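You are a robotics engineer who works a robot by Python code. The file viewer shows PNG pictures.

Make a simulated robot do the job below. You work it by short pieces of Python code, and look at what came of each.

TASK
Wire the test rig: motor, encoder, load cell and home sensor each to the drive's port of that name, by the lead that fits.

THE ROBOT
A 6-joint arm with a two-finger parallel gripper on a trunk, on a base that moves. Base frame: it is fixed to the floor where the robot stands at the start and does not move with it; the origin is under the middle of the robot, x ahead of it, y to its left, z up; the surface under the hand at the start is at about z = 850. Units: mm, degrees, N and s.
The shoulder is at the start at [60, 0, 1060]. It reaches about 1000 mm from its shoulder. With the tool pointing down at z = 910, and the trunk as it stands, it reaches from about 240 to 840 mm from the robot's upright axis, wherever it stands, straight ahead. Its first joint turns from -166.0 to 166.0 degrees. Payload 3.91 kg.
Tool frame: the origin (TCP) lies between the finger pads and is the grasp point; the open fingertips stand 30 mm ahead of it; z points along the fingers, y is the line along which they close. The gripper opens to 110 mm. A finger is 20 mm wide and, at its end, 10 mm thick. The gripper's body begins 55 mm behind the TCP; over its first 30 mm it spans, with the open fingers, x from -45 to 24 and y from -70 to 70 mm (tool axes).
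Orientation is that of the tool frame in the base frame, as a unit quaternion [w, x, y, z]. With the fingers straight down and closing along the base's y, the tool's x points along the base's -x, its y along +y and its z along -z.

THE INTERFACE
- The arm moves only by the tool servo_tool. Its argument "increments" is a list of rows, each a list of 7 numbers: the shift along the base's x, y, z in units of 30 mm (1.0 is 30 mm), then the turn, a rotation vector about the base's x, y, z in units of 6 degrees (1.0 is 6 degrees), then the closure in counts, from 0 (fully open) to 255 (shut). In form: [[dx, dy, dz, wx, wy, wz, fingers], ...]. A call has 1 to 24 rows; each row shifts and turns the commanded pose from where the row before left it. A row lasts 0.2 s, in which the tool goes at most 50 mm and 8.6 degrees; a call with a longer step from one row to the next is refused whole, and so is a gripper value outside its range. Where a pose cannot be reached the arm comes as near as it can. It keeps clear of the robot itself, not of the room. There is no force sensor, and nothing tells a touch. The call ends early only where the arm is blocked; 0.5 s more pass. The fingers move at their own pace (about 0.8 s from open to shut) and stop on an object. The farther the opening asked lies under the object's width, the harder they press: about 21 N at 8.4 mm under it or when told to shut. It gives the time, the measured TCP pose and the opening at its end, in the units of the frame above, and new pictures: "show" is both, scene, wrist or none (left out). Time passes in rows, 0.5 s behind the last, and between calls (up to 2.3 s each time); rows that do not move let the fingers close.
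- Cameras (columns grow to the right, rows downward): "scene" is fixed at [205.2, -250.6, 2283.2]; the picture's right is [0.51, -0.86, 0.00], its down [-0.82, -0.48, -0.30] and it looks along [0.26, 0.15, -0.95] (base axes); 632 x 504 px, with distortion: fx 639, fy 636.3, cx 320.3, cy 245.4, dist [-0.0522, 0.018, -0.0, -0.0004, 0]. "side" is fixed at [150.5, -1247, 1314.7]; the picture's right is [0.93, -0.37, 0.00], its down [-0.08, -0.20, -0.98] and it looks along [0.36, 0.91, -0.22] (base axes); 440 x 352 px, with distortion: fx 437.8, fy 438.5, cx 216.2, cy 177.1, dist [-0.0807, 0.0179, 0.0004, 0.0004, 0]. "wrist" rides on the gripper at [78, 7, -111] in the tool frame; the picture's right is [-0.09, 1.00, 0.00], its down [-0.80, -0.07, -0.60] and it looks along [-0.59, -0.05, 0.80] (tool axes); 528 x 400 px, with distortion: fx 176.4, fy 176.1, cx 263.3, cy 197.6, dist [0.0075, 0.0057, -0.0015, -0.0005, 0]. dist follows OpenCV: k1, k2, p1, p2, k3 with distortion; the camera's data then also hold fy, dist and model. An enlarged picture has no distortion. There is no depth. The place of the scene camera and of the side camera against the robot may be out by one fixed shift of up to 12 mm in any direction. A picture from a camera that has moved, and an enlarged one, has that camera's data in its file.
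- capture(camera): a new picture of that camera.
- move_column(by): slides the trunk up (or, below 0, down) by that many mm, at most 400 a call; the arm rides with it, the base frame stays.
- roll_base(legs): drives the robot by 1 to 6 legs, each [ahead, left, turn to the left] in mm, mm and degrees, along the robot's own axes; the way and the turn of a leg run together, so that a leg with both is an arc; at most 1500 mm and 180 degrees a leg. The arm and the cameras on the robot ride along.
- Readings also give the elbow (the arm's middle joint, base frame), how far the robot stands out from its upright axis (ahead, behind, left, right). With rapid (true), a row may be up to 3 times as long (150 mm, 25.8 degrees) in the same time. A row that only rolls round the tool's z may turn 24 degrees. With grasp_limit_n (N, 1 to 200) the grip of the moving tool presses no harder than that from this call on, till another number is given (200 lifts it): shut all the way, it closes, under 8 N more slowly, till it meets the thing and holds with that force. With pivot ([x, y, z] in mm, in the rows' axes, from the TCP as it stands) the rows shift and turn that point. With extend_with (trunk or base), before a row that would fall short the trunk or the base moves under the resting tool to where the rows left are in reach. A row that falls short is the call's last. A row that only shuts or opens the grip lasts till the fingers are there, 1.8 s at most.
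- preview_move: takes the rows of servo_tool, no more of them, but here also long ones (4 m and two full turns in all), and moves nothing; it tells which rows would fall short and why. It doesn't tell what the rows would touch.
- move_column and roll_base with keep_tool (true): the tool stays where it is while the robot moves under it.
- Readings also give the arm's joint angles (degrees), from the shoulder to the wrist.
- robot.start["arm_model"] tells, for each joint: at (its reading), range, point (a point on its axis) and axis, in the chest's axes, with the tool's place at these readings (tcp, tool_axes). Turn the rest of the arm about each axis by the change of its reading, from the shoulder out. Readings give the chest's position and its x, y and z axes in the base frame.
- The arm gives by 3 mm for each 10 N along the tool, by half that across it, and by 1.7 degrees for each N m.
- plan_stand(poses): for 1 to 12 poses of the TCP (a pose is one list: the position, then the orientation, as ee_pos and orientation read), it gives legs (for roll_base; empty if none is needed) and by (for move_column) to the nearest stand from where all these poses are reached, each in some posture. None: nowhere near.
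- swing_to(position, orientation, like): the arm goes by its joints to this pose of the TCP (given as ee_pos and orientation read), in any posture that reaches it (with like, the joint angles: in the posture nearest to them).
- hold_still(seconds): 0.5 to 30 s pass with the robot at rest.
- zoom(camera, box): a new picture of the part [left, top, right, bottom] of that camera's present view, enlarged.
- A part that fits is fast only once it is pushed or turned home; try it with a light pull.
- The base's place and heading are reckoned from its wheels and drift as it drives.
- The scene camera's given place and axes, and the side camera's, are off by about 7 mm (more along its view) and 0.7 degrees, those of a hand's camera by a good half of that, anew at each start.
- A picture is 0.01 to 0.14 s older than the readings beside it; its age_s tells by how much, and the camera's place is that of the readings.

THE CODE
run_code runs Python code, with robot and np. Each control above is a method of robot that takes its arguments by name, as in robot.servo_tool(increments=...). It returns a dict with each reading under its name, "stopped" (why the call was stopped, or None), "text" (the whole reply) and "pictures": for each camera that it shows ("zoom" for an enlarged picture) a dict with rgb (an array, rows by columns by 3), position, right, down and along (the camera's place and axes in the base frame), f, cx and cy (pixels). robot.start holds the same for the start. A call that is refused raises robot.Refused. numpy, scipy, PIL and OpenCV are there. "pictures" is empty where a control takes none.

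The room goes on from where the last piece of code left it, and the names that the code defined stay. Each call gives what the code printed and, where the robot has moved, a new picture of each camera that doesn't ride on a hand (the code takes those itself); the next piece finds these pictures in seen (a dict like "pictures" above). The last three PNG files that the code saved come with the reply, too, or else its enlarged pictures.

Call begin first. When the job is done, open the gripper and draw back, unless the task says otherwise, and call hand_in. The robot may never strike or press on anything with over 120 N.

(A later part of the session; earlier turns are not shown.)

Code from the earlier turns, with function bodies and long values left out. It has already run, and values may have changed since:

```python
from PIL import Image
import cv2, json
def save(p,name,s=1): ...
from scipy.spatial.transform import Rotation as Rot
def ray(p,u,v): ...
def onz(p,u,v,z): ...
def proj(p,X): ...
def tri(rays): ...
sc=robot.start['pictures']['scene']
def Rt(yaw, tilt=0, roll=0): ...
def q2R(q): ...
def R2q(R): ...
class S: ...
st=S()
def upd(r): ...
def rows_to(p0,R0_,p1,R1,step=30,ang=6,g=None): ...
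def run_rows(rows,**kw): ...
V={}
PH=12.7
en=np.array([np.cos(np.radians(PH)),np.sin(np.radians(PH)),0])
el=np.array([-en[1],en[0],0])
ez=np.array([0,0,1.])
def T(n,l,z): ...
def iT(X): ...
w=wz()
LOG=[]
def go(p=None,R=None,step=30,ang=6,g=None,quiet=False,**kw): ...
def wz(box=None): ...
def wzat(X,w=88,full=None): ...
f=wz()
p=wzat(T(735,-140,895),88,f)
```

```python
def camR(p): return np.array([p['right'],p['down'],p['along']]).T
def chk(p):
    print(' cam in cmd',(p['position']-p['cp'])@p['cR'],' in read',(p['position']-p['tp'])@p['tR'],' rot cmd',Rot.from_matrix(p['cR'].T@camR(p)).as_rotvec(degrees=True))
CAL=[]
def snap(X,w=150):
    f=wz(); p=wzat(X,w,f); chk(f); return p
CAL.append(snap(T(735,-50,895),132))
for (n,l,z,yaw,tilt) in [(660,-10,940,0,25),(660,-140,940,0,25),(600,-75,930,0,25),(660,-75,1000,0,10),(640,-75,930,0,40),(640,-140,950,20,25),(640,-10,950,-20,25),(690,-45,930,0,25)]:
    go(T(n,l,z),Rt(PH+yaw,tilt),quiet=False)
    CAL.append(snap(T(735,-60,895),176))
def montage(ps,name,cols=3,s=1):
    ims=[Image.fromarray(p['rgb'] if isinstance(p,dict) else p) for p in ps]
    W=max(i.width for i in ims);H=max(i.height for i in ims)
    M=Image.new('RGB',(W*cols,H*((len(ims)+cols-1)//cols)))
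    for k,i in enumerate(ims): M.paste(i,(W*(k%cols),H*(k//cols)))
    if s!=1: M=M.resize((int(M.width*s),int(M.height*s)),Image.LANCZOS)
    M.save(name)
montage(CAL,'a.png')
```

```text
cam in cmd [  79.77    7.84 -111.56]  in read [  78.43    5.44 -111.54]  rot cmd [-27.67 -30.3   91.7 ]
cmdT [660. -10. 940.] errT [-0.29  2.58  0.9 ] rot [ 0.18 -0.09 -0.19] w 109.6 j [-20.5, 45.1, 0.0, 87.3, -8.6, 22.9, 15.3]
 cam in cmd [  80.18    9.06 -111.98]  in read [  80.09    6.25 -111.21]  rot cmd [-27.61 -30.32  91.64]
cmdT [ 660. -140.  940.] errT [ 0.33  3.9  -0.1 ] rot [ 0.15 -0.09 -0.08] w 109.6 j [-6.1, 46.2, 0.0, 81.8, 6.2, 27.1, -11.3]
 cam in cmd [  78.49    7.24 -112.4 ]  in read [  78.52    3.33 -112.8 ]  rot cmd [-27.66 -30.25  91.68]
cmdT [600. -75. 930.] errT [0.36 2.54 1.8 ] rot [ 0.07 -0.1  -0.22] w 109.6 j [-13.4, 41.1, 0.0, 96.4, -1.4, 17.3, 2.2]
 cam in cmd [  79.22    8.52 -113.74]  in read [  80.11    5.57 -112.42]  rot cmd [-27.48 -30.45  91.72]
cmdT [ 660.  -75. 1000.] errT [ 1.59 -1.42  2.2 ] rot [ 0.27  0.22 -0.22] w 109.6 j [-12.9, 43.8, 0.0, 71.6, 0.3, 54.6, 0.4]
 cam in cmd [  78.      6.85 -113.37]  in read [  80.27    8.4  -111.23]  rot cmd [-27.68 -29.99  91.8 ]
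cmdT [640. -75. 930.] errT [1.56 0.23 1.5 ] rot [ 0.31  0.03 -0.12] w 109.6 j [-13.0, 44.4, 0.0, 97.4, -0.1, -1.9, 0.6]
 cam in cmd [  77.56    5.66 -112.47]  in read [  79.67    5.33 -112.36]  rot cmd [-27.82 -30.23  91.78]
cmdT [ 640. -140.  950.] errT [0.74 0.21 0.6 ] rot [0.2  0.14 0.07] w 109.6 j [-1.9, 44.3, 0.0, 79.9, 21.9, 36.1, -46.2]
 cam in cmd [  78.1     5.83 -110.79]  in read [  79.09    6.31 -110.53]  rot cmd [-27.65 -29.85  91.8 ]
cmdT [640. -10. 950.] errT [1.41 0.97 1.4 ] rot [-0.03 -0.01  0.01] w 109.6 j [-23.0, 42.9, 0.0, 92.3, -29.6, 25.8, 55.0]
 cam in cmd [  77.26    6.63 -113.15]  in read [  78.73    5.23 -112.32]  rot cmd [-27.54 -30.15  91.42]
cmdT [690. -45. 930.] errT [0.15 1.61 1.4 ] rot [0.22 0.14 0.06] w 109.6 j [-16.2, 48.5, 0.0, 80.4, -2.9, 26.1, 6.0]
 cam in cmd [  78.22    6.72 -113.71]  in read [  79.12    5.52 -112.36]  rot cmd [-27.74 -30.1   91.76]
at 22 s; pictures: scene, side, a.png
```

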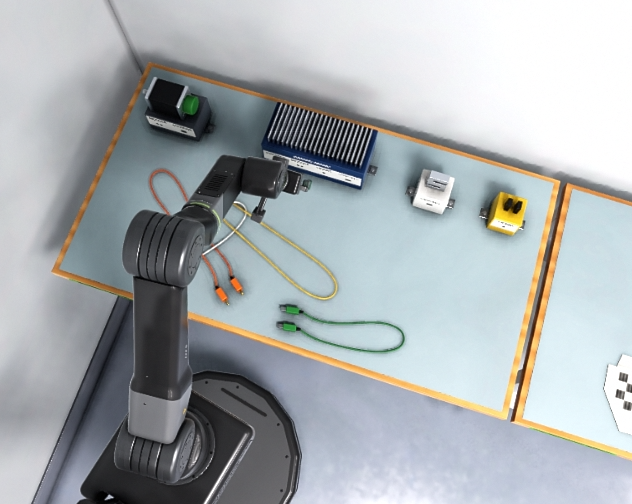

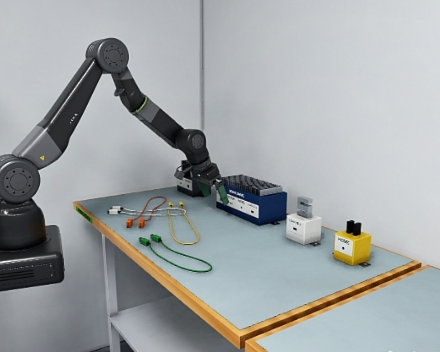

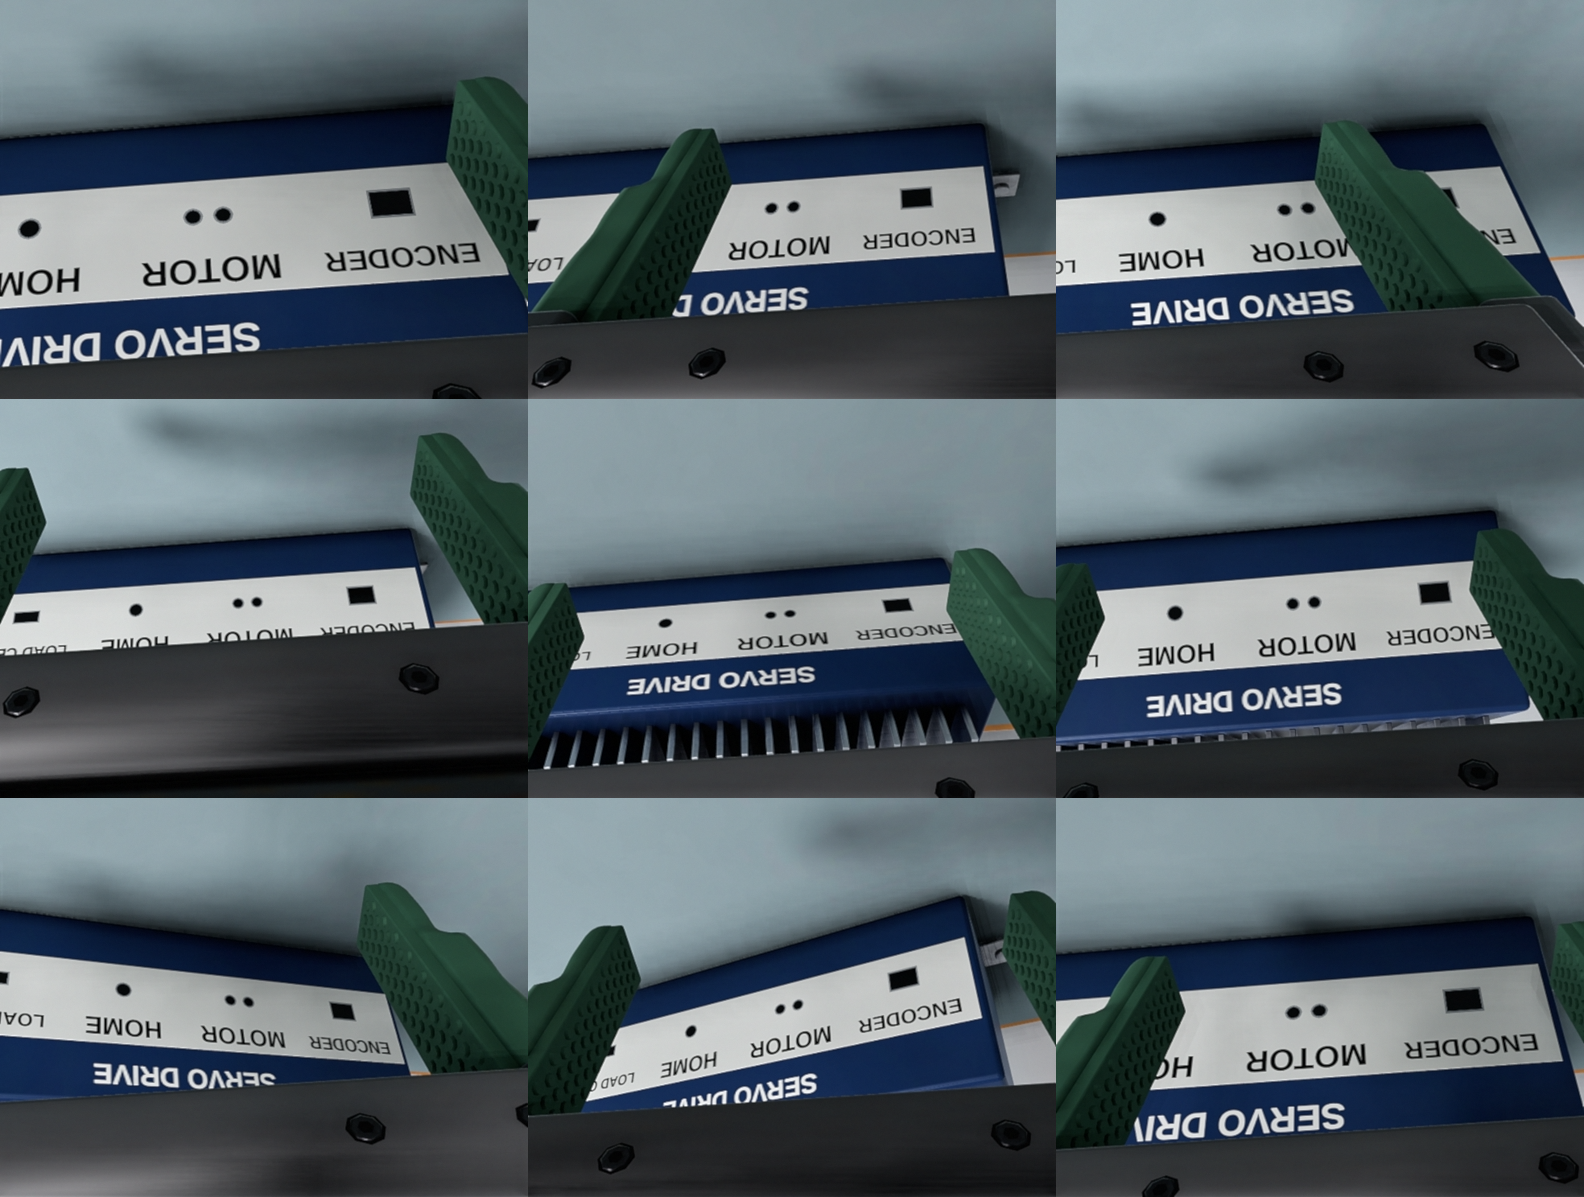

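```python
from scipy import ndimage as ndi
from scipy.optimize import least_squares
def blob(p,u,v,rad=30):
    g=p['rgb'].astype(float).mean(2)
    u0,v0=int(round(u)),int(round(v))
    a=max(0,v0-rad);b=max(0,u0-rad)
    G=g[a:v0+rad+1,b:u0+rad+1]
    bg=np.percentile(G,70); lo=g[v0-1:v0+2,u0-1:u0+2].min()
    m=G<(bg+lo)/2
    L,n=ndi.label(m); k=L[v0-a,u0-b]
    if k==0: return None
    M=ndi.binary_dilation(L==k,iterations=1)
    W=np.clip((bg*0.75+lo*0.25-G)/(0.5*(bg-lo)),0,1)*M
    yy,xx=np.mgrid[:G.shape[0],:G.shape[1]]
    return np.array([(W*xx).sum()/W.sum()+b,(W*yy).sum()/W.sum()+a])
obs={0:dict(H=(29,229),M1=(193,217),M2=(223,215),E=(391,203)),
1:dict(M1=(771,208),M2=(793,207),E=(916,198)),
2:dict(H=(1157,219),M1=(1284,210),M2=(1308,208)),
3:dict(L=(26,617),H=(136,610),M1=(238,603),M2=(257,602),E=(361,595)),
4:dict(H=(665,623),M1=(770,615),M2=(790,613),E=(898,605)),
5:dict(H=(1175,613),M1=(1292,603),M2=(1314,602),E=(1434,593)),
6:dict(H=(123,989),M1=(230,1000),M2=(248,1002),E=(342,1011)),
7:dict(H=(691,1031),M1=(780,1009),M2=(798,1004),E=(903,979)),
8:dict(M1=(1293,1012),M2=(1319,1010),E=(1463,1000))}
O=[]
for k,d in obs.items():
    for n,(u,v) in d.items():
        O.append((k,n,blob(CAL[k],u-528*(k%3),v-399*(k//3))))
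Rc_nom=Rot.from_rotvec([-27.66,-30.2,91.7],degrees=True).as_matrix(); tc_nom=np.array([78.5,7,-112.])
names=['H','M1','M2','E']
def fit(mode,free=True):
    def cam(p,x):
        dR=Rot.from_rotvec(x[3:6],degrees=True).as_matrix()
        if mode=='given':
            C=camR(p); Rt_=C@Rc_nom.T; return p['position']+Rt_@x[:3], Rt_@dR@Rc_nom
        P,R=(p['cp'],p['cR']) if mode=='cmd' else (p['tp'],p['tR'])
        return P+R@(tc_nom+x[:3]), R@dR@Rc_nom
    def res(x):
        out=[]
        for k,n,uv in O:
            if n not in names: continue
            p=CAL[k]; o,C=cam(p,x); X=x[6+3*names.index(n):][:3]
            c=C.T@(X-o); out+=list((c[:2]/c[2]-(uv-[p['cx'],p['cy']])/p['f'])*c[2])
        return np.r_[out,x[:3]/(4 if free else .01)*0.5,x[3:6]/(0.4 if free else .001)*0.5]
    x0=np.r_[np.zeros(6),T(735,-110,895),T(735,-55,895),T(735,-45,895),T(735,10,895)]
    s=least_squares(res,x0); print(mode,free,'rms',np.sqrt(np.mean(s.fun[:-6]**2)),s.x[:6]); print(np.array([iT(X) for X in s.x[6:].reshape(-1,3)])); return s
for m in ['given','cmd','read']:
    fit(m,False); s=fit(m,True)
```

```text
given False rms 0.5062484269539537 [ 0. -0. -0.  0. -0. -0.]
[[ 745.76 -129.19  891.89]
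 [ 746.31  -73.5   891.87]
 [ 746.42  -63.36  891.84]
 [ 747.13   -7.65  891.69]]
given True rms 0.43527784689168403 [ 2.92 -1.64  1.95  0.   -0.56 -0.3 ]
[[ 745.64 -130.1   891.11]
 [ 745.9   -74.37  890.94]
 [ 745.97  -64.23  890.89]
 [ 746.54   -8.46  890.61]]
cmd False rms 0.9392086542844096 [-0.  0.  0. -0. -0. -0.]
[[ 746.1  -129.13  891.32]
 [ 745.93  -73.55  891.8 ]
 [ 746.01  -63.46  891.79]
 [ 746.46   -7.98  891.8 ]]
cmd True rms 0.7616245451004278 [ 2.48  5.15  6.81 -0.05 -0.89 -0.13]
[[ 747.23 -123.06  888.47]
 [ 746.77  -67.77  888.9 ]
 [ 746.75  -57.75  888.92]
 [ 746.19   -2.81  889.46]]
read False rms 0.8194864709832408 [-0.  0.  0. -0.  0. -0.]
[[ 746.31 -127.84  892.5 ]
 [ 746.51  -72.15  892.85]
 [ 746.58  -62.04  892.88]
 [ 748.31   -6.6   892.49]]
read True rms 0.5062147541209795 [-1.86 -1.24  6.15 -1.28  0.08 -0.22]
[[ 748.23 -123.05  888.06]
 [ 747.8   -68.02  889.27]
 [ 747.68  -58.06  889.52]
 [ 747.87   -3.46  890.5 ]]
at 22 s; pictures: none, as the robot has not moved
```

```python
SV={}
go(T(640,-45,1000),Rt(PH,20),quiet=True)
for name,l in [('mot',265),('lc',-375),('home',-545)]:
    SV[name]=[]
    go(T(620,l,1020),Rt(PH,20),quiet=True,step=40)
    for (n,dl,z) in [(670,-25,945),(670,25,945),(660,0,1000)]:
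        go(T(n,l+dl,z),Rt(PH,20))
        SV[name].append(wzat(T(746,l,900),132))
montage(SV['mot']+SV['lc']+SV['home'],'a.png')
```

```text
cmdT [670. 240. 945.] errT [-0.52  1.53  0.5 ] rot [ 0.21  0.09 -0.07] w 109.6 j [-43.9, 52.1, 0.0, 70.7, -15.4, 40.8, 41.7]
cmdT [670. 290. 945.] errT [0.91 3.38 0.  ] rot [ 0.13 -0.03 -0.2 ] w 109.6 j [-47.8, 54.8, 0.0, 65.2, -16.2, 44.4, 45.4]
cmdT [ 660.  265. 1000.] errT [-0.07  0.1   0.1 ] rot [ 0.1   0.08 -0.09] w 109.6 j [-46.4, 48.1, 0.0, 68.1, -14.6, 47.7, 42.2]
cmdT [ 670. -400.  945.] errT [0.31 1.59 0.4 ] rot [ 0.21  0.09 -0.07] w 109.6 j [17.3, 59.1, 0.0, 50.8, 12.5, 53.4, -35.8]
cmdT [ 670. -350.  945.] errT [ 1.3   0.57 -1.1 ] rot [ 0.24 -0.02 -0.18] w 109.6 j [13.3, 55.9, 0.0, 57.7, 11.6, 48.9, -32.1]
cmdT [ 660. -375. 1000.] errT [0.19 0.81 1.5 ] rot [ 0.22 -0.02 -0.07] w 109.6 j [15.9, 52.6, 0.0, 54.2, 11.5, 56.1, -33.4]
cmdT [ 670. -570.  945.] errT [ 2.27  2.42 -0.5 ] rot [ 0.22  0.21 -0.18] w 109.6 j [28.2, 77.8, 0.0, 11.2, 13.5, 76.0, -42.3]
cmdT [ 670. -520.  945.] errT [ 1.57  3.01 -3.1 ] rot [ 0.25  0.1  -0.29] w 109.6 j [25.3, 70.1, 0.0, 27.7, 13.4, 66.7, -41.4]
cmdT [ 660. -545. 1000.] errT [ 0.46  3.25 -1.4 ] rot [ 0.25  0.1  -0.29] w 109.6 j [27.3, 69.6, 0.0, 19.9, 13.3, 75.4, -41.4]
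at 41 s; pictures: scene, side, a.png
```

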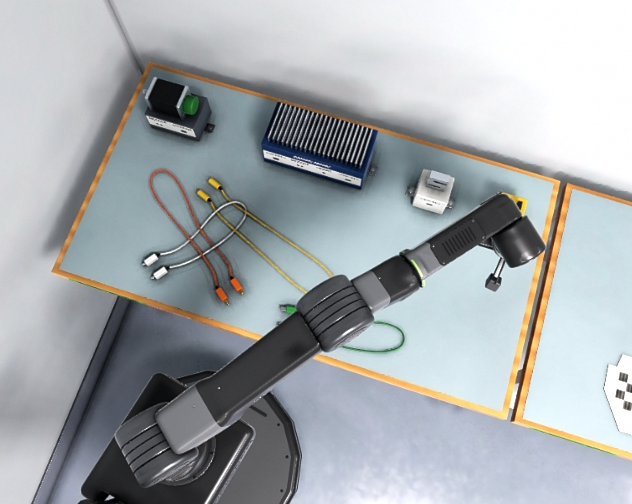

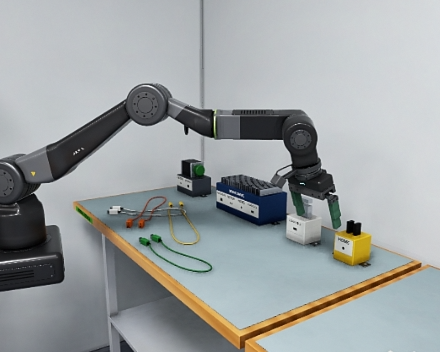

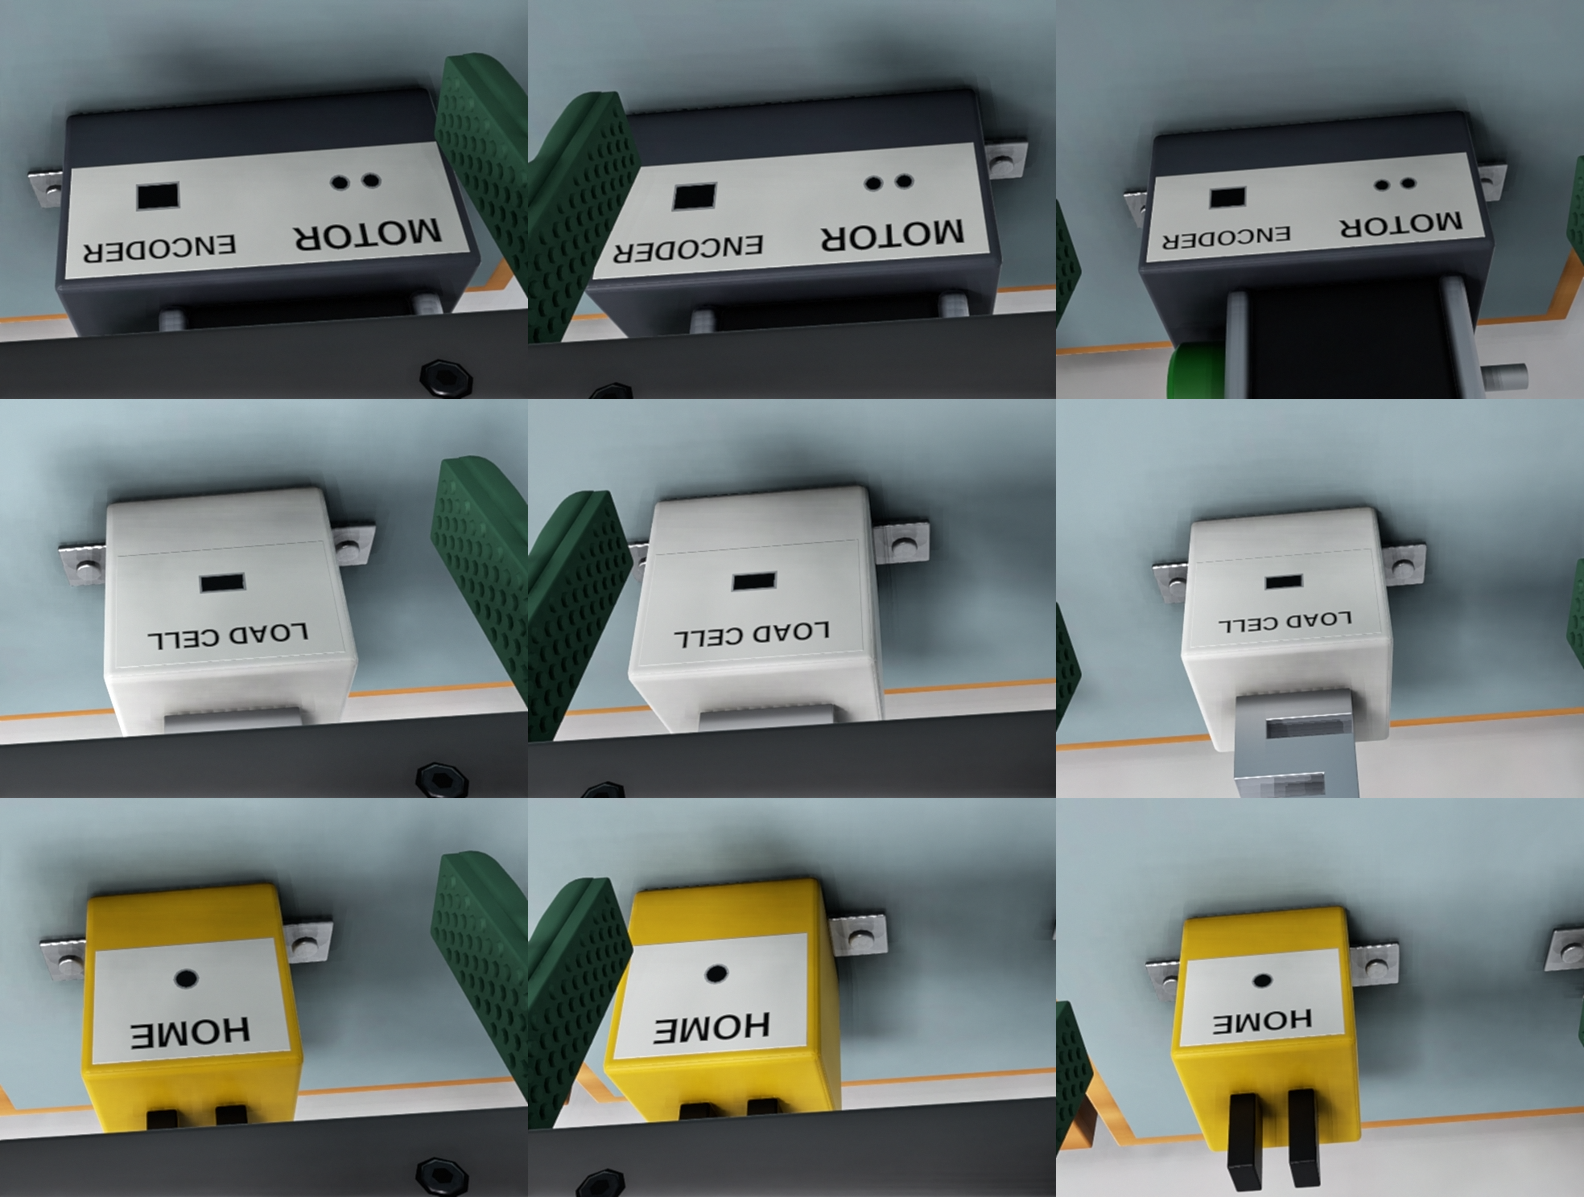

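```python
PORT={}
def triblob(ps,uvs,row):
    rs=[]
    for k,(p,(u,v)) in enumerate(zip(ps,uvs)):
        b=blob(p,u-528*k,v-399*row); rs.append(ray(p,*b))
    X,e=tri(rs); return X,e
for nm,key,row,uvs in [('mE','mot',0,[(157,196),(695,196),(1227,197)]),('mM1','mot',0,[(340,183),(873,184),(1382,185)]),('mM2','mot',0,[(371,181),(904,181),(1408,183)]),('lc','lc',1,[(222,583),(754,580),(1284,582)]),('home','home',2,[(186,979),(716,973),(1262,981)])]:
    X,e=triblob(SV[key],uvs,row); PORT[nm]=X; print(nm,iT(X),e)
def onn(p,u,v,n):
    o,d=ray(p,u,v); return o+d*(n-o@en)/(d@en)
# port sizes
p=SV['mot'][0]; print([iT(onn(p,u,v,PORT['mE']@en)) for u,v in [(137.5,185.5),(177,183),(178.5,206),(138,209)]])
print('motor box bottom',iT(onn(p,250,100,PORT['mE']@en)),'top',iT(onn(p,250,276,PORT['mE']@en)))
go(T(560,-400,1050),Rt(PH,10),step=40,quiet=True)
go([410,-50,1000],Rt(PH+50,10),step=40,quiet=True)
go([410,-70,950],Rt(PH+105,15))
f=wz(); save(f,'a.png',2)
G1=wzat([405,-50,858],110,f); save(G1,'b.png',2)
```

```text
mE [747.71 230.01 893.06] [0.16, 1.26, 1.14]
mM1 [748.36 289.18 892.66] [0.17, 1.39, 1.26]
mM2 [748.45 299.21 892.64] [0.17, 1.4, 1.27]
lc [ 742.28 -388.06  893.46] [0.32, 0.58, 0.64]
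home [ 740.99 -568.67  891.7 ] [0.93, 0.72, 1.13]
[array([747.71, 223.29, 888.26]), array([747.71, 236.42, 888.46]), array([747.71, 236.61, 897.57]), array([747.71, 223.44, 897.56])]
motor box bottom [747.71 263.5  854.98] top [747.71 257.23 924.55]
cmdT [ 384.58 -158.42  950.  ] errT [ 1.57  1.49 -1.3 ] rot [ 0.05  0.02 -0.14] w 109.6 j [7.8, 31.5, 0.0, 103.9, 15.0, 54.3, -135.2]
at 48 s; pictures: scene, side, a.png, b.png
```

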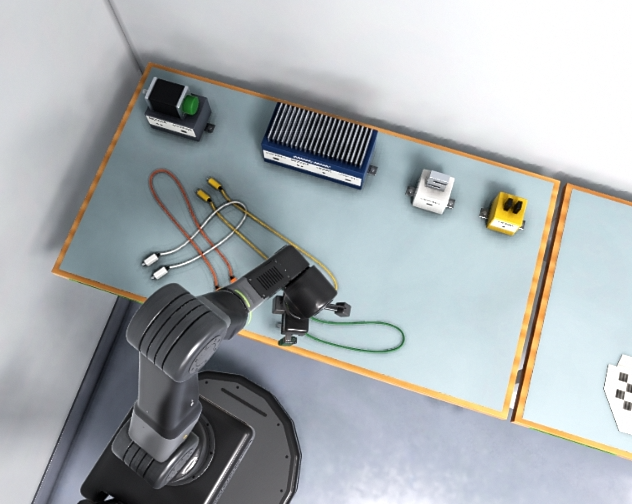

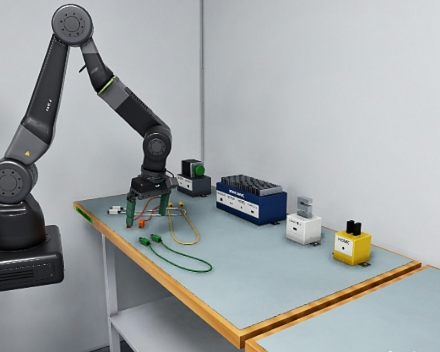

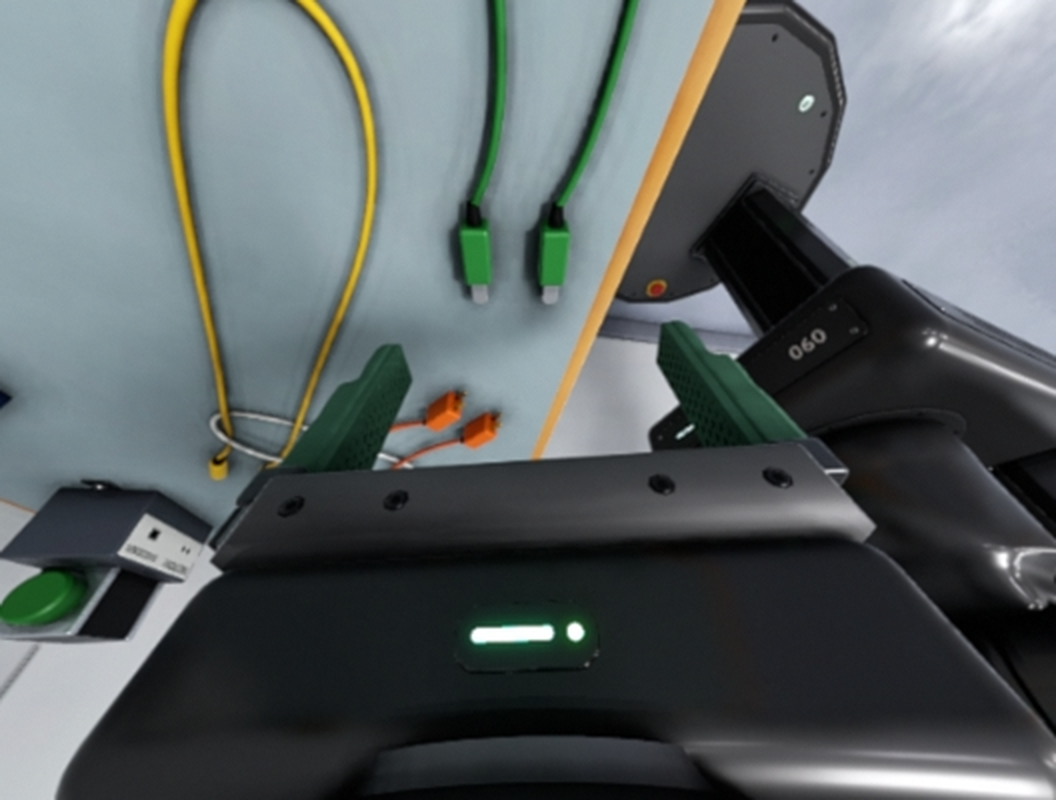

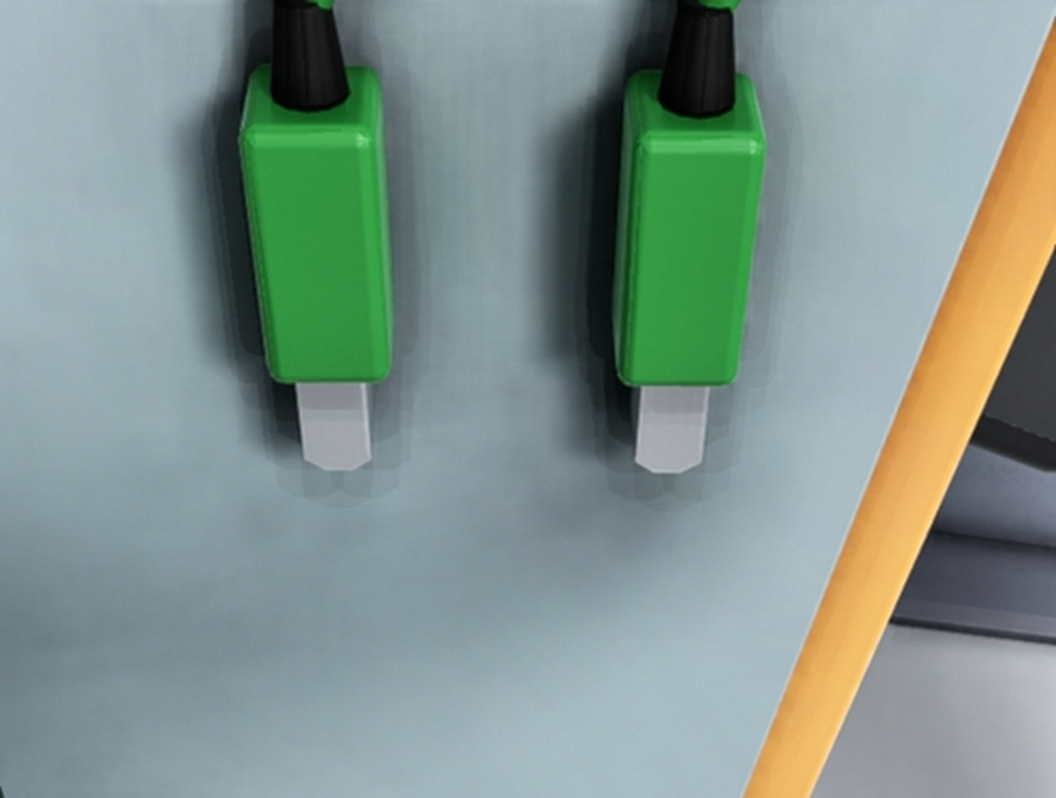

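```python
go([400,-45,950],Rt(PH+50,15))
G2=wzat([405,-48,858],110); save(G2,'a.png',2)
go([425,-45,930],Rt(PH+10,25))
G3=wzat([415,-45,858],110); save(G3,'b.png',2)
```

```text
cmdT [ 380.32 -131.84  950.  ] errT [2.38 1.92 0.8 ] rot [-0.2   0.36 -0.13] w 109.6 j [5.2, 25.6, 0.0, 112.7, 22.4, 38.2, -85.0]
cmdT [ 404.71 -137.33  930.  ] errT [2.31 0.71 0.  ] rot [ 0.26  0.21 -0.08] w 109.6 j [5.6, 27.9, 0.0, 116.2, 41.6, 18.0, -66.0]
at 53 s; pictures: scene, side, a.png, b.png
```

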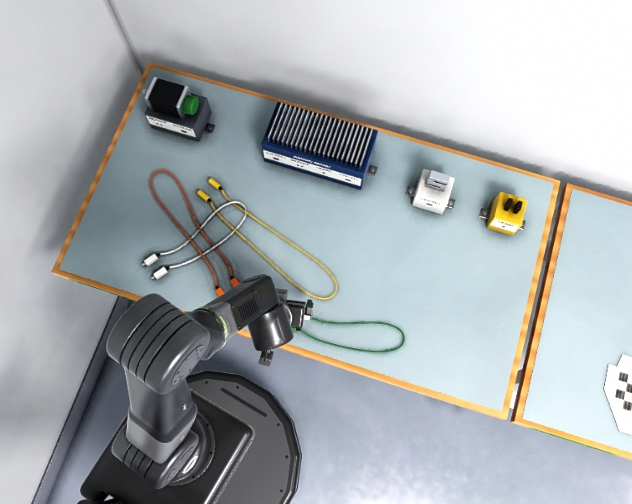

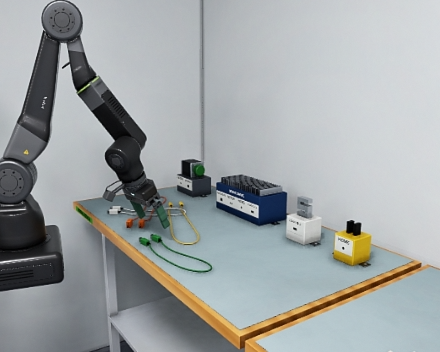

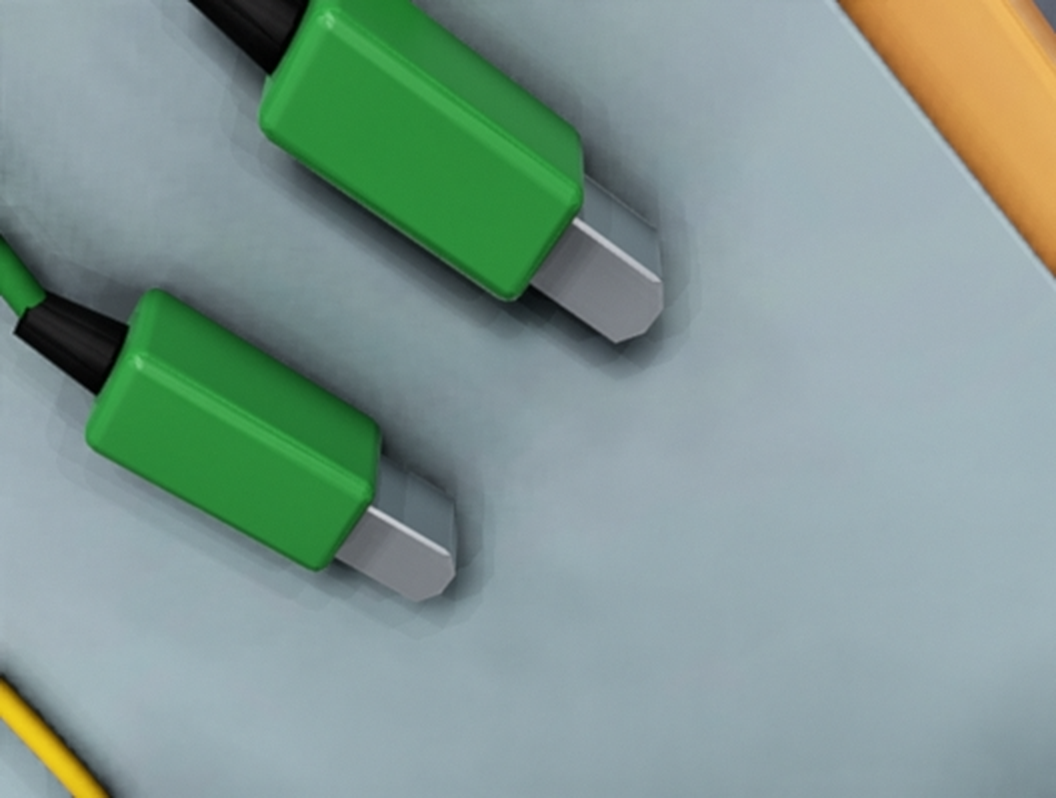

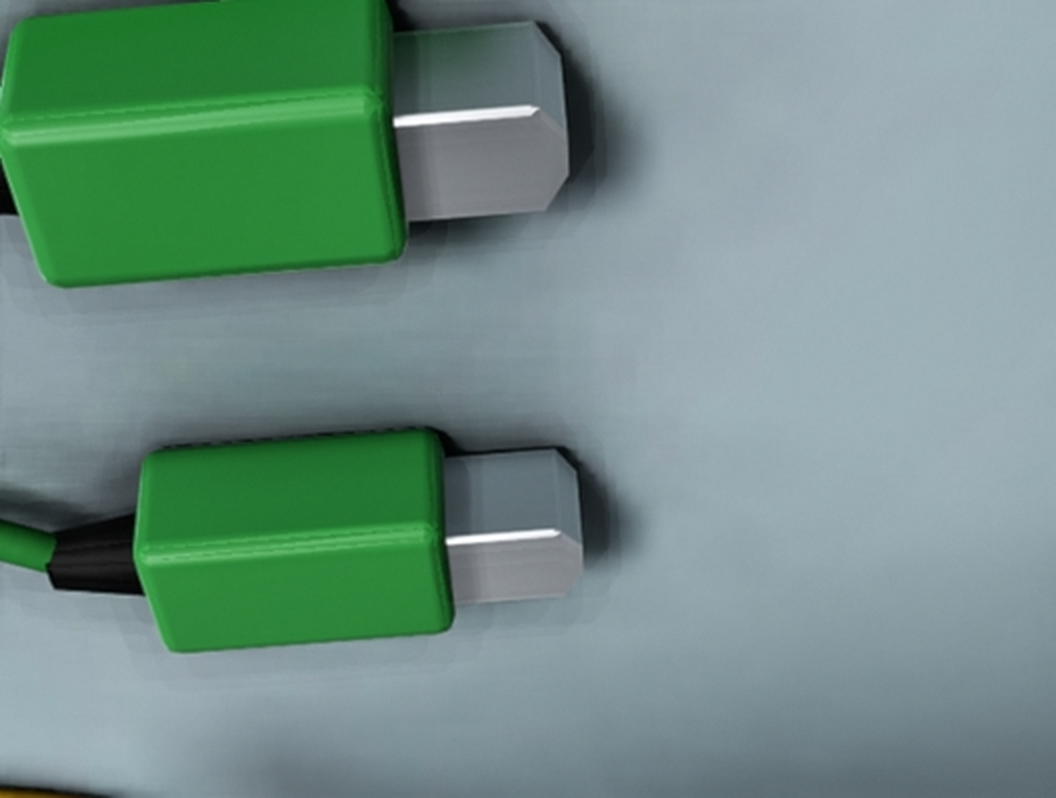

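```python
def r2(p,U,V_,s=2): return ray(p,(U+.5)/s-.5,(V_+.5)/s-.5)
def t2(*a):
    X,e=tri([r2(p,*uv) for p,uv in a]); print(X,e); return X
a=t2((G1,(304,459)),(G2,(415,600)),(G3,(565,597)))
b=t2((G1,(371,459)),(G2,(449,553)),(G3,(558,532)))
c=t2((G2,(452,495)),(G3,(557,449)))
print(np.linalg.norm(a-b),np.linalg.norm(b-c))
def z2(p,U,V_,z,s=2): return onz(p,(U+.5)/s-.5,(V_+.5)/s-.5,z)
def onplane(p,U,V_,X0,nrm,s=2):
    o,d=r2(p,U,V_,s); return o+d*((X0-o)@nrm)/(d@nrm)
w=(b-a); w[2]=0; w/=np.linalg.norm(w)
print('tip bottom via plane',onplane(G3,557,449,b,w),'tip top',onplane(G3,558,532,b,w), 'a via z',z2(G3,565,597,b[2]),z2(G3,558,532,b[2]))
d=t2((G1,(364,142)),(G2,(139,361)),(G3,(143,550)))
e=t2((G1,(384,376)),(G2,(368,490)),(G3,(438,534)))
f_=t2((G1,(272,376)),(G2,(320,566)),(G3,(450,627)))
print(np.linalg.norm(d-e),np.linalg.norm(e-f_), onplane(G3,435,430,e+w*0.7,w))
```

```text
[430.21 -37.46 865.29] [0.64, 1.16, 0.57]
[422.68 -40.68 865.45] [0.69, 1.05, 0.43]
[422.17 -40.93 853.88] [0.84, 0.84]
8.196766678317207 11.575005343420557
tip bottom via plane [422.52 -40.32 854.33] tip top [422.71 -40.75 866.08] a via z [430.82 -37.24 865.45] [423.22 -40.54 865.45]
[435.46 -78.37 866.05] [0.68, 0.7, 0.32]
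[425.08 -52.5  866.21] [0.37, 1.24, 0.88]
[436.79 -47.58 865.58] [0.77, 1.36, 0.68]
27.87866261722403 12.715578377906947 [424.29 -52.42 853.62]
at 53 s; pictures: none, as the robot has not moved
```

```python
go([425,-45,1050],Rt(PH,10),quiet=True)
go(T(450,-520,1100),Rt(PH-20,0),step=40,quiet=True)
ZS=robot.zoom(camera='scene',box=[130,90,400,305])['pictures']['zoom']
ZS2=robot.zoom(camera='scene',box=[260,140,540,363])['pictures']['zoom']
ZD=robot.zoom(camera='side',box=[170,160,290,256])['pictures']['zoom']
ZD2=robot.zoom(camera='side',box=[260,190,380,286])['pictures']['zoom']
for n,X in zip(['dH','dM2','dM1','dE'],[T(745.8,-129.2,891.9),T(746.3,-73.5,891.9),T(746.4,-63.4,891.8),T(747.1,-7.7,891.7)]): PORT[n]=X
PORT['dL']=T(745.2,-190,891.9)
for n,X in PORT.items(): print(n,proj(ZS,X),proj(ZS2,X),proj(ZD,X),proj(ZD2,X))
montage([ZS,ZS2,ZD,ZD2],'a.png',2,1.5)
```

```text
mE [147.18  89.87] [-151.12  -26.3 ] [74.19 97.34] [-251.14  -11.47]
mM1 [94.64 73.96] [-201.7   -41.61] [48.03 87.33] [-276.93  -21.34]
mM2 [85.76 71.28] [-210.26  -44.2 ] [43.71 85.64] [-281.18  -23.  ]
lc [720.78 263.78] [401.13 141.14] [468.19 251.93] [137.18 140.89]
home [896.46 317.54] [570.27 192.9 ] [650.36 325.79] [316.73 213.69]
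dH [475.52 188.81] [165.    68.96] [271.53 175.59] [-56.64  65.65]
dM2 [423.76 173.09] [115.17  53.83] [236.15 161.64] [-91.51  51.9 ]
dM1 [414.42 170.29] [106.17  51.13] [229.97 159.3 ] [-97.61  49.6 ]
dE [363.15 154.57] [56.81 36.  ] [197.15 146.36] [-129.95   36.85]
dL [532.41 206.13] [219.77  85.64] [312.67 191.83] [-16.1   81.66]
at 57 s; pictures: scene, side, a.png
```

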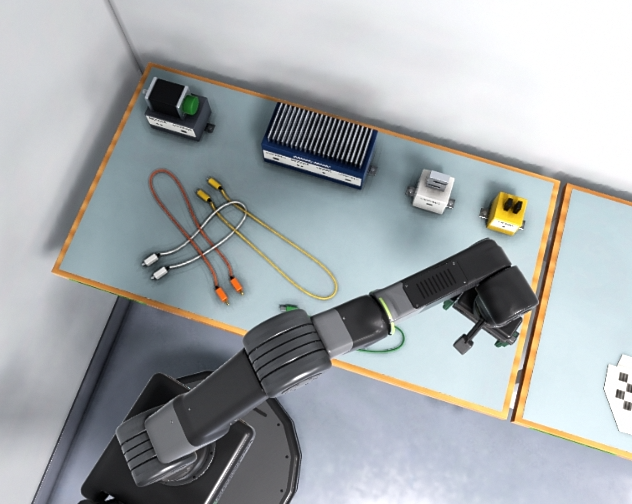

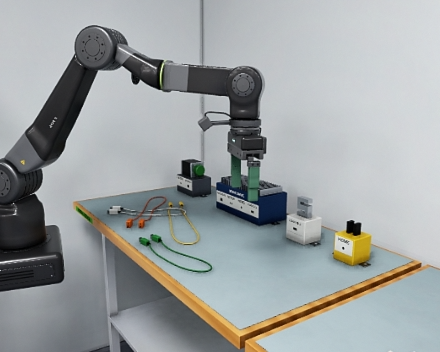

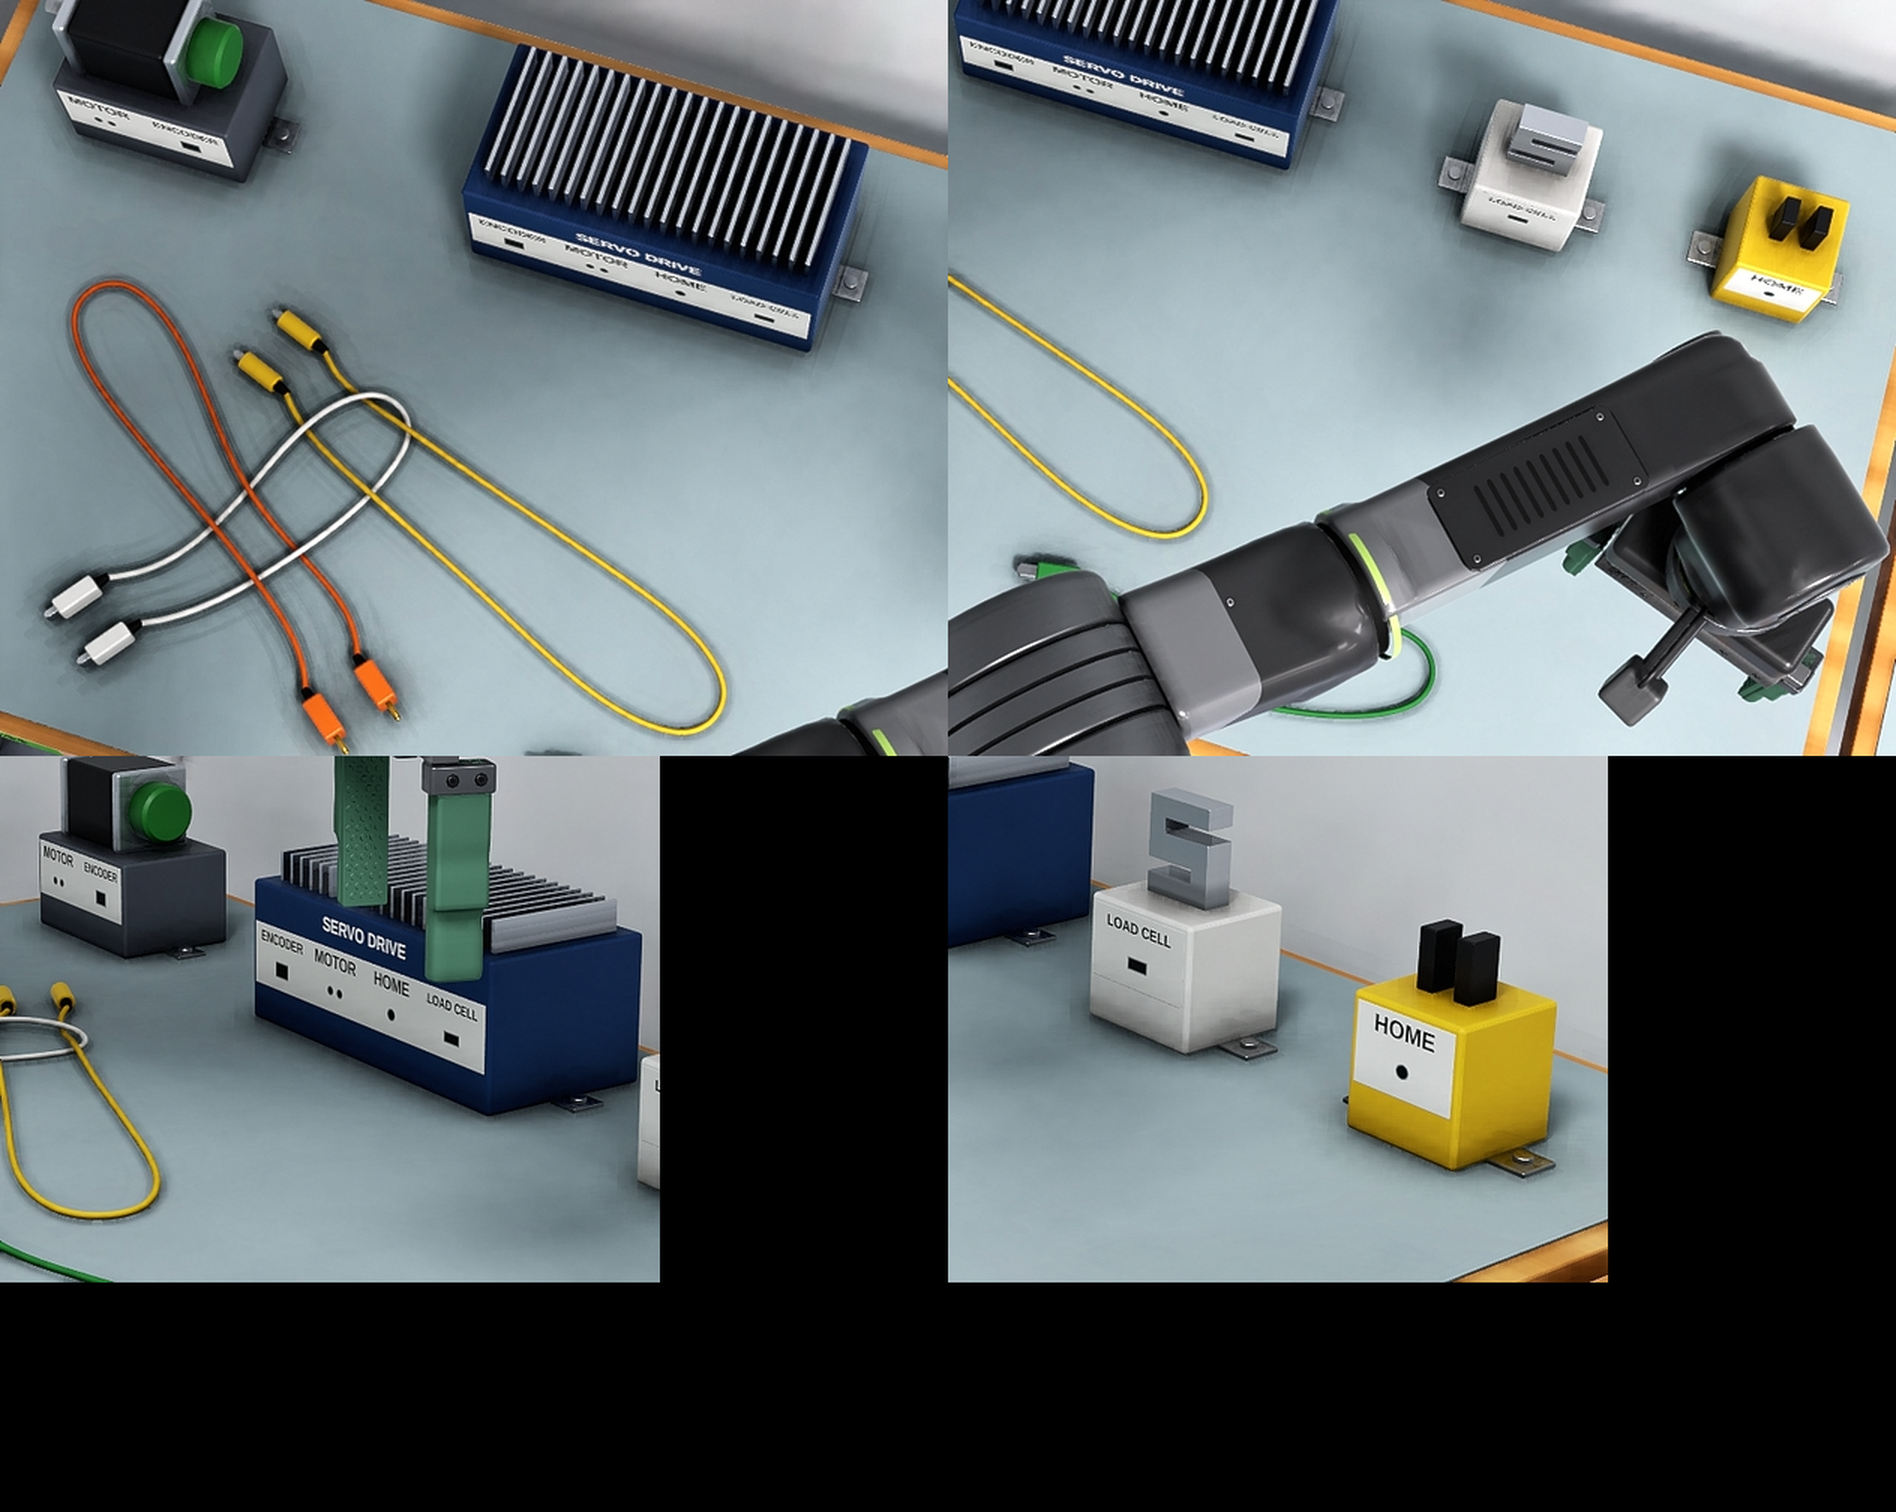

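```python
def m15(U,V_): return np.array([((U%948)+.5)/1.5-.5,((V_%756)+.5)/1.5-.5])
obs_sc=[(ZS,'mE',(190.5,146.5)),(ZS,'mM1',(111.5,123.5)),(ZS,'mM2',(98.5,119.5)),(ZS,'dE',(514,243)),(ZS,'dM1',(590,266)),(ZS,'dM2',(604,270.5)),(ZS,'dH',(680.5,293)),(ZS2,'lc',(1517.5,218)),(ZS2,'home',(1769,293.5))]
obs_sd=[(ZD,'mE',(101,899)),(ZD,'mM1',(62,883)),(ZD,'mM2',(55.5,880.5)),(ZD,'dE',(282,971.5)),(ZD,'dM1',(330,990.5)),(ZD,'dM2',(339.5,994)),(ZD,'dH',(391,1014.5)),(ZD2,'lc',(1137,966)),(ZD2,'home',(1402,1072))]
def corr(p,x):
    q=dict(p); dR=Rot.from_rotvec(x[3:6],degrees=True).as_matrix()
    q['position']=np.array(p['position'])+x[:3]
    for k in('right','down','along'): q[k]=dR@np.array(p[k])
    return q
CC={}
for cam,ob in(('scene',obs_sc),('side',obs_sd)):
    def res(x):
        out=[]
        for p,n,uv in ob: out+=list((proj(corr(p,x),PORT[n])-m15(*uv))*1500/p['f'])
        return np.r_[out,x[:3]/10,x[3:]/0.7]
    s=least_squares(res,np.zeros(6)); CC[cam]=s.x; print(cam,s.x,s.fun[:-6])
def fz(cam,box=None):
    p=robot.capture(camera=cam)['pictures'][cam] if box is None else robot.zoom(camera=cam,box=[int(round(b)) for b in box])['pictures']['zoom']
    return corr(p,CC[cam])
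def fzat(cam,X,w=None):
    base=corr(robot.start['pictures'][cam],CC[cam]); H,W=base['rgb'].shape[:2]
    w=w or W/6; h=w*H/W; u,v=proj(base,X)
    u=np.clip(u,w/2,W-w/2); v=np.clip(v,h/2,H-h/2)
    return fz(cam,[u-w/2,v-h/2,u+w/2,v+h/2])
X,e=tri([ray(corr(ZS,CC['scene']),*m15(764,319)),ray(corr(ZD,CC['side']),*m15(451,1039))]); print('dL',iT(X),e); PORT['dL']=X
def projN(p,X):
    c=(X-p['position'])@camR(p); x=c[...,0]/c[...,2]; y=c[...,1]/c[...,2]
    if 'dist' in p:
        k1,k2,p1,p2,k3=p['dist']; r2_=x*x+y*y; rad=1+k1*r2_+k2*r2_**2+k3*r2_**3
        x,y=x*rad+2*p1*x*y+p2*(r2_+2*x*x), y*rad+p1*(r2_+2*y*y)+2*p2*x*y
    return np.stack([x*p['f']+p['cx'],y*p.get('fy',p['f'])+p['cy']],-1)
def ortho(ps,n0=300,n1=800,l0=-640,l1=440,z=857,s=1.5,grid=50):
    nn=n1-np.arange(int((n1-n0)*s))/s; ll=l1-np.arange(int((l1-l0)*s))/s
    X=nn[:,None,None]*en+ll[None,:,None]*el+z*ez
    out=np.zeros(X.shape,np.uint8)
    for p in ps:
        uv=projN(p,X).astype(np.float32); H,W=p['rgb'].shape[:2]
        m=(uv[...,0]>1)&(uv[...,0]<W-2)&(uv[...,1]>1)&(uv[...,1]<H-2)
        im=cv2.remap(p['rgb'],uv[...,0],uv[...,1],cv2.INTER_CUBIC); out[m]=im[m]
    o2=out.copy()
    for n in range(int(np.ceil(n0/grid))*grid,int(n1)+1,grid):
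        y=int(round((n1-n)*s)); cv2.line(o2,(0,y),(out.shape[1],y),(255,0,255),1)
    for l in range(int(np.ceil(l0/grid))*grid,int(l1)+1,grid):
        x=int(round((l1-l)*s)); cv2.line(o2,(x,0),(x,out.shape[0]),(255,0,255),1)
    out=cv2.addWeighted(out,.8,o2,.2,0)
    for n in range(int(np.ceil(n0/grid))*grid,int(n1)+1,grid): cv2.putText(out,str(n),(2,int((n1-n)*s)-2),0,.4,(255,0,0),1)
    for l in range(int(np.ceil(l0/grid))*grid,int(l1)+1,grid): cv2.putText(out,str(l),(int((l1-l)*s)+2,out.shape[0]-4),0,.4,(255,0,0),1)
    return out
def topmap(name='map.png',**kw):
    ps=[fz('scene'),fz('scene',[280,150,560,373]),fz('scene',[200,200,440,392]),fz('scene',[80,100,350,315])]
    Image.fromarray(ortho(ps,**kw)).save(name)
go(T(450,-620,1100),Rt(PH-20,0),step=40,quiet=True)
topmap()
```

```text
scene [ 1.16 -7.02  7.   -0.24 -0.39 -0.47] [-0.18  0.47 -0.04  0.16 -0.27  0.19 -0.24 -0.4   0.2  -0.34  0.17 -0.59
  0.73 -0.21 -0.22  0.29 -0.09  0.43]
side [ 8.65 -5.89 -1.8  -0.07 -0.14  0.09] [-0.6  -0.6  -0.47  0.   -0.41 -0.02  0.23  0.1   0.63  0.37  0.43  0.38
  1.02  0.66 -0.74 -1.48 -0.06  0.59]
dL [ 744.13 -188.65  892.25] [0.2, 0.2]
at 58 s; pictures: scene, side, map.png
```

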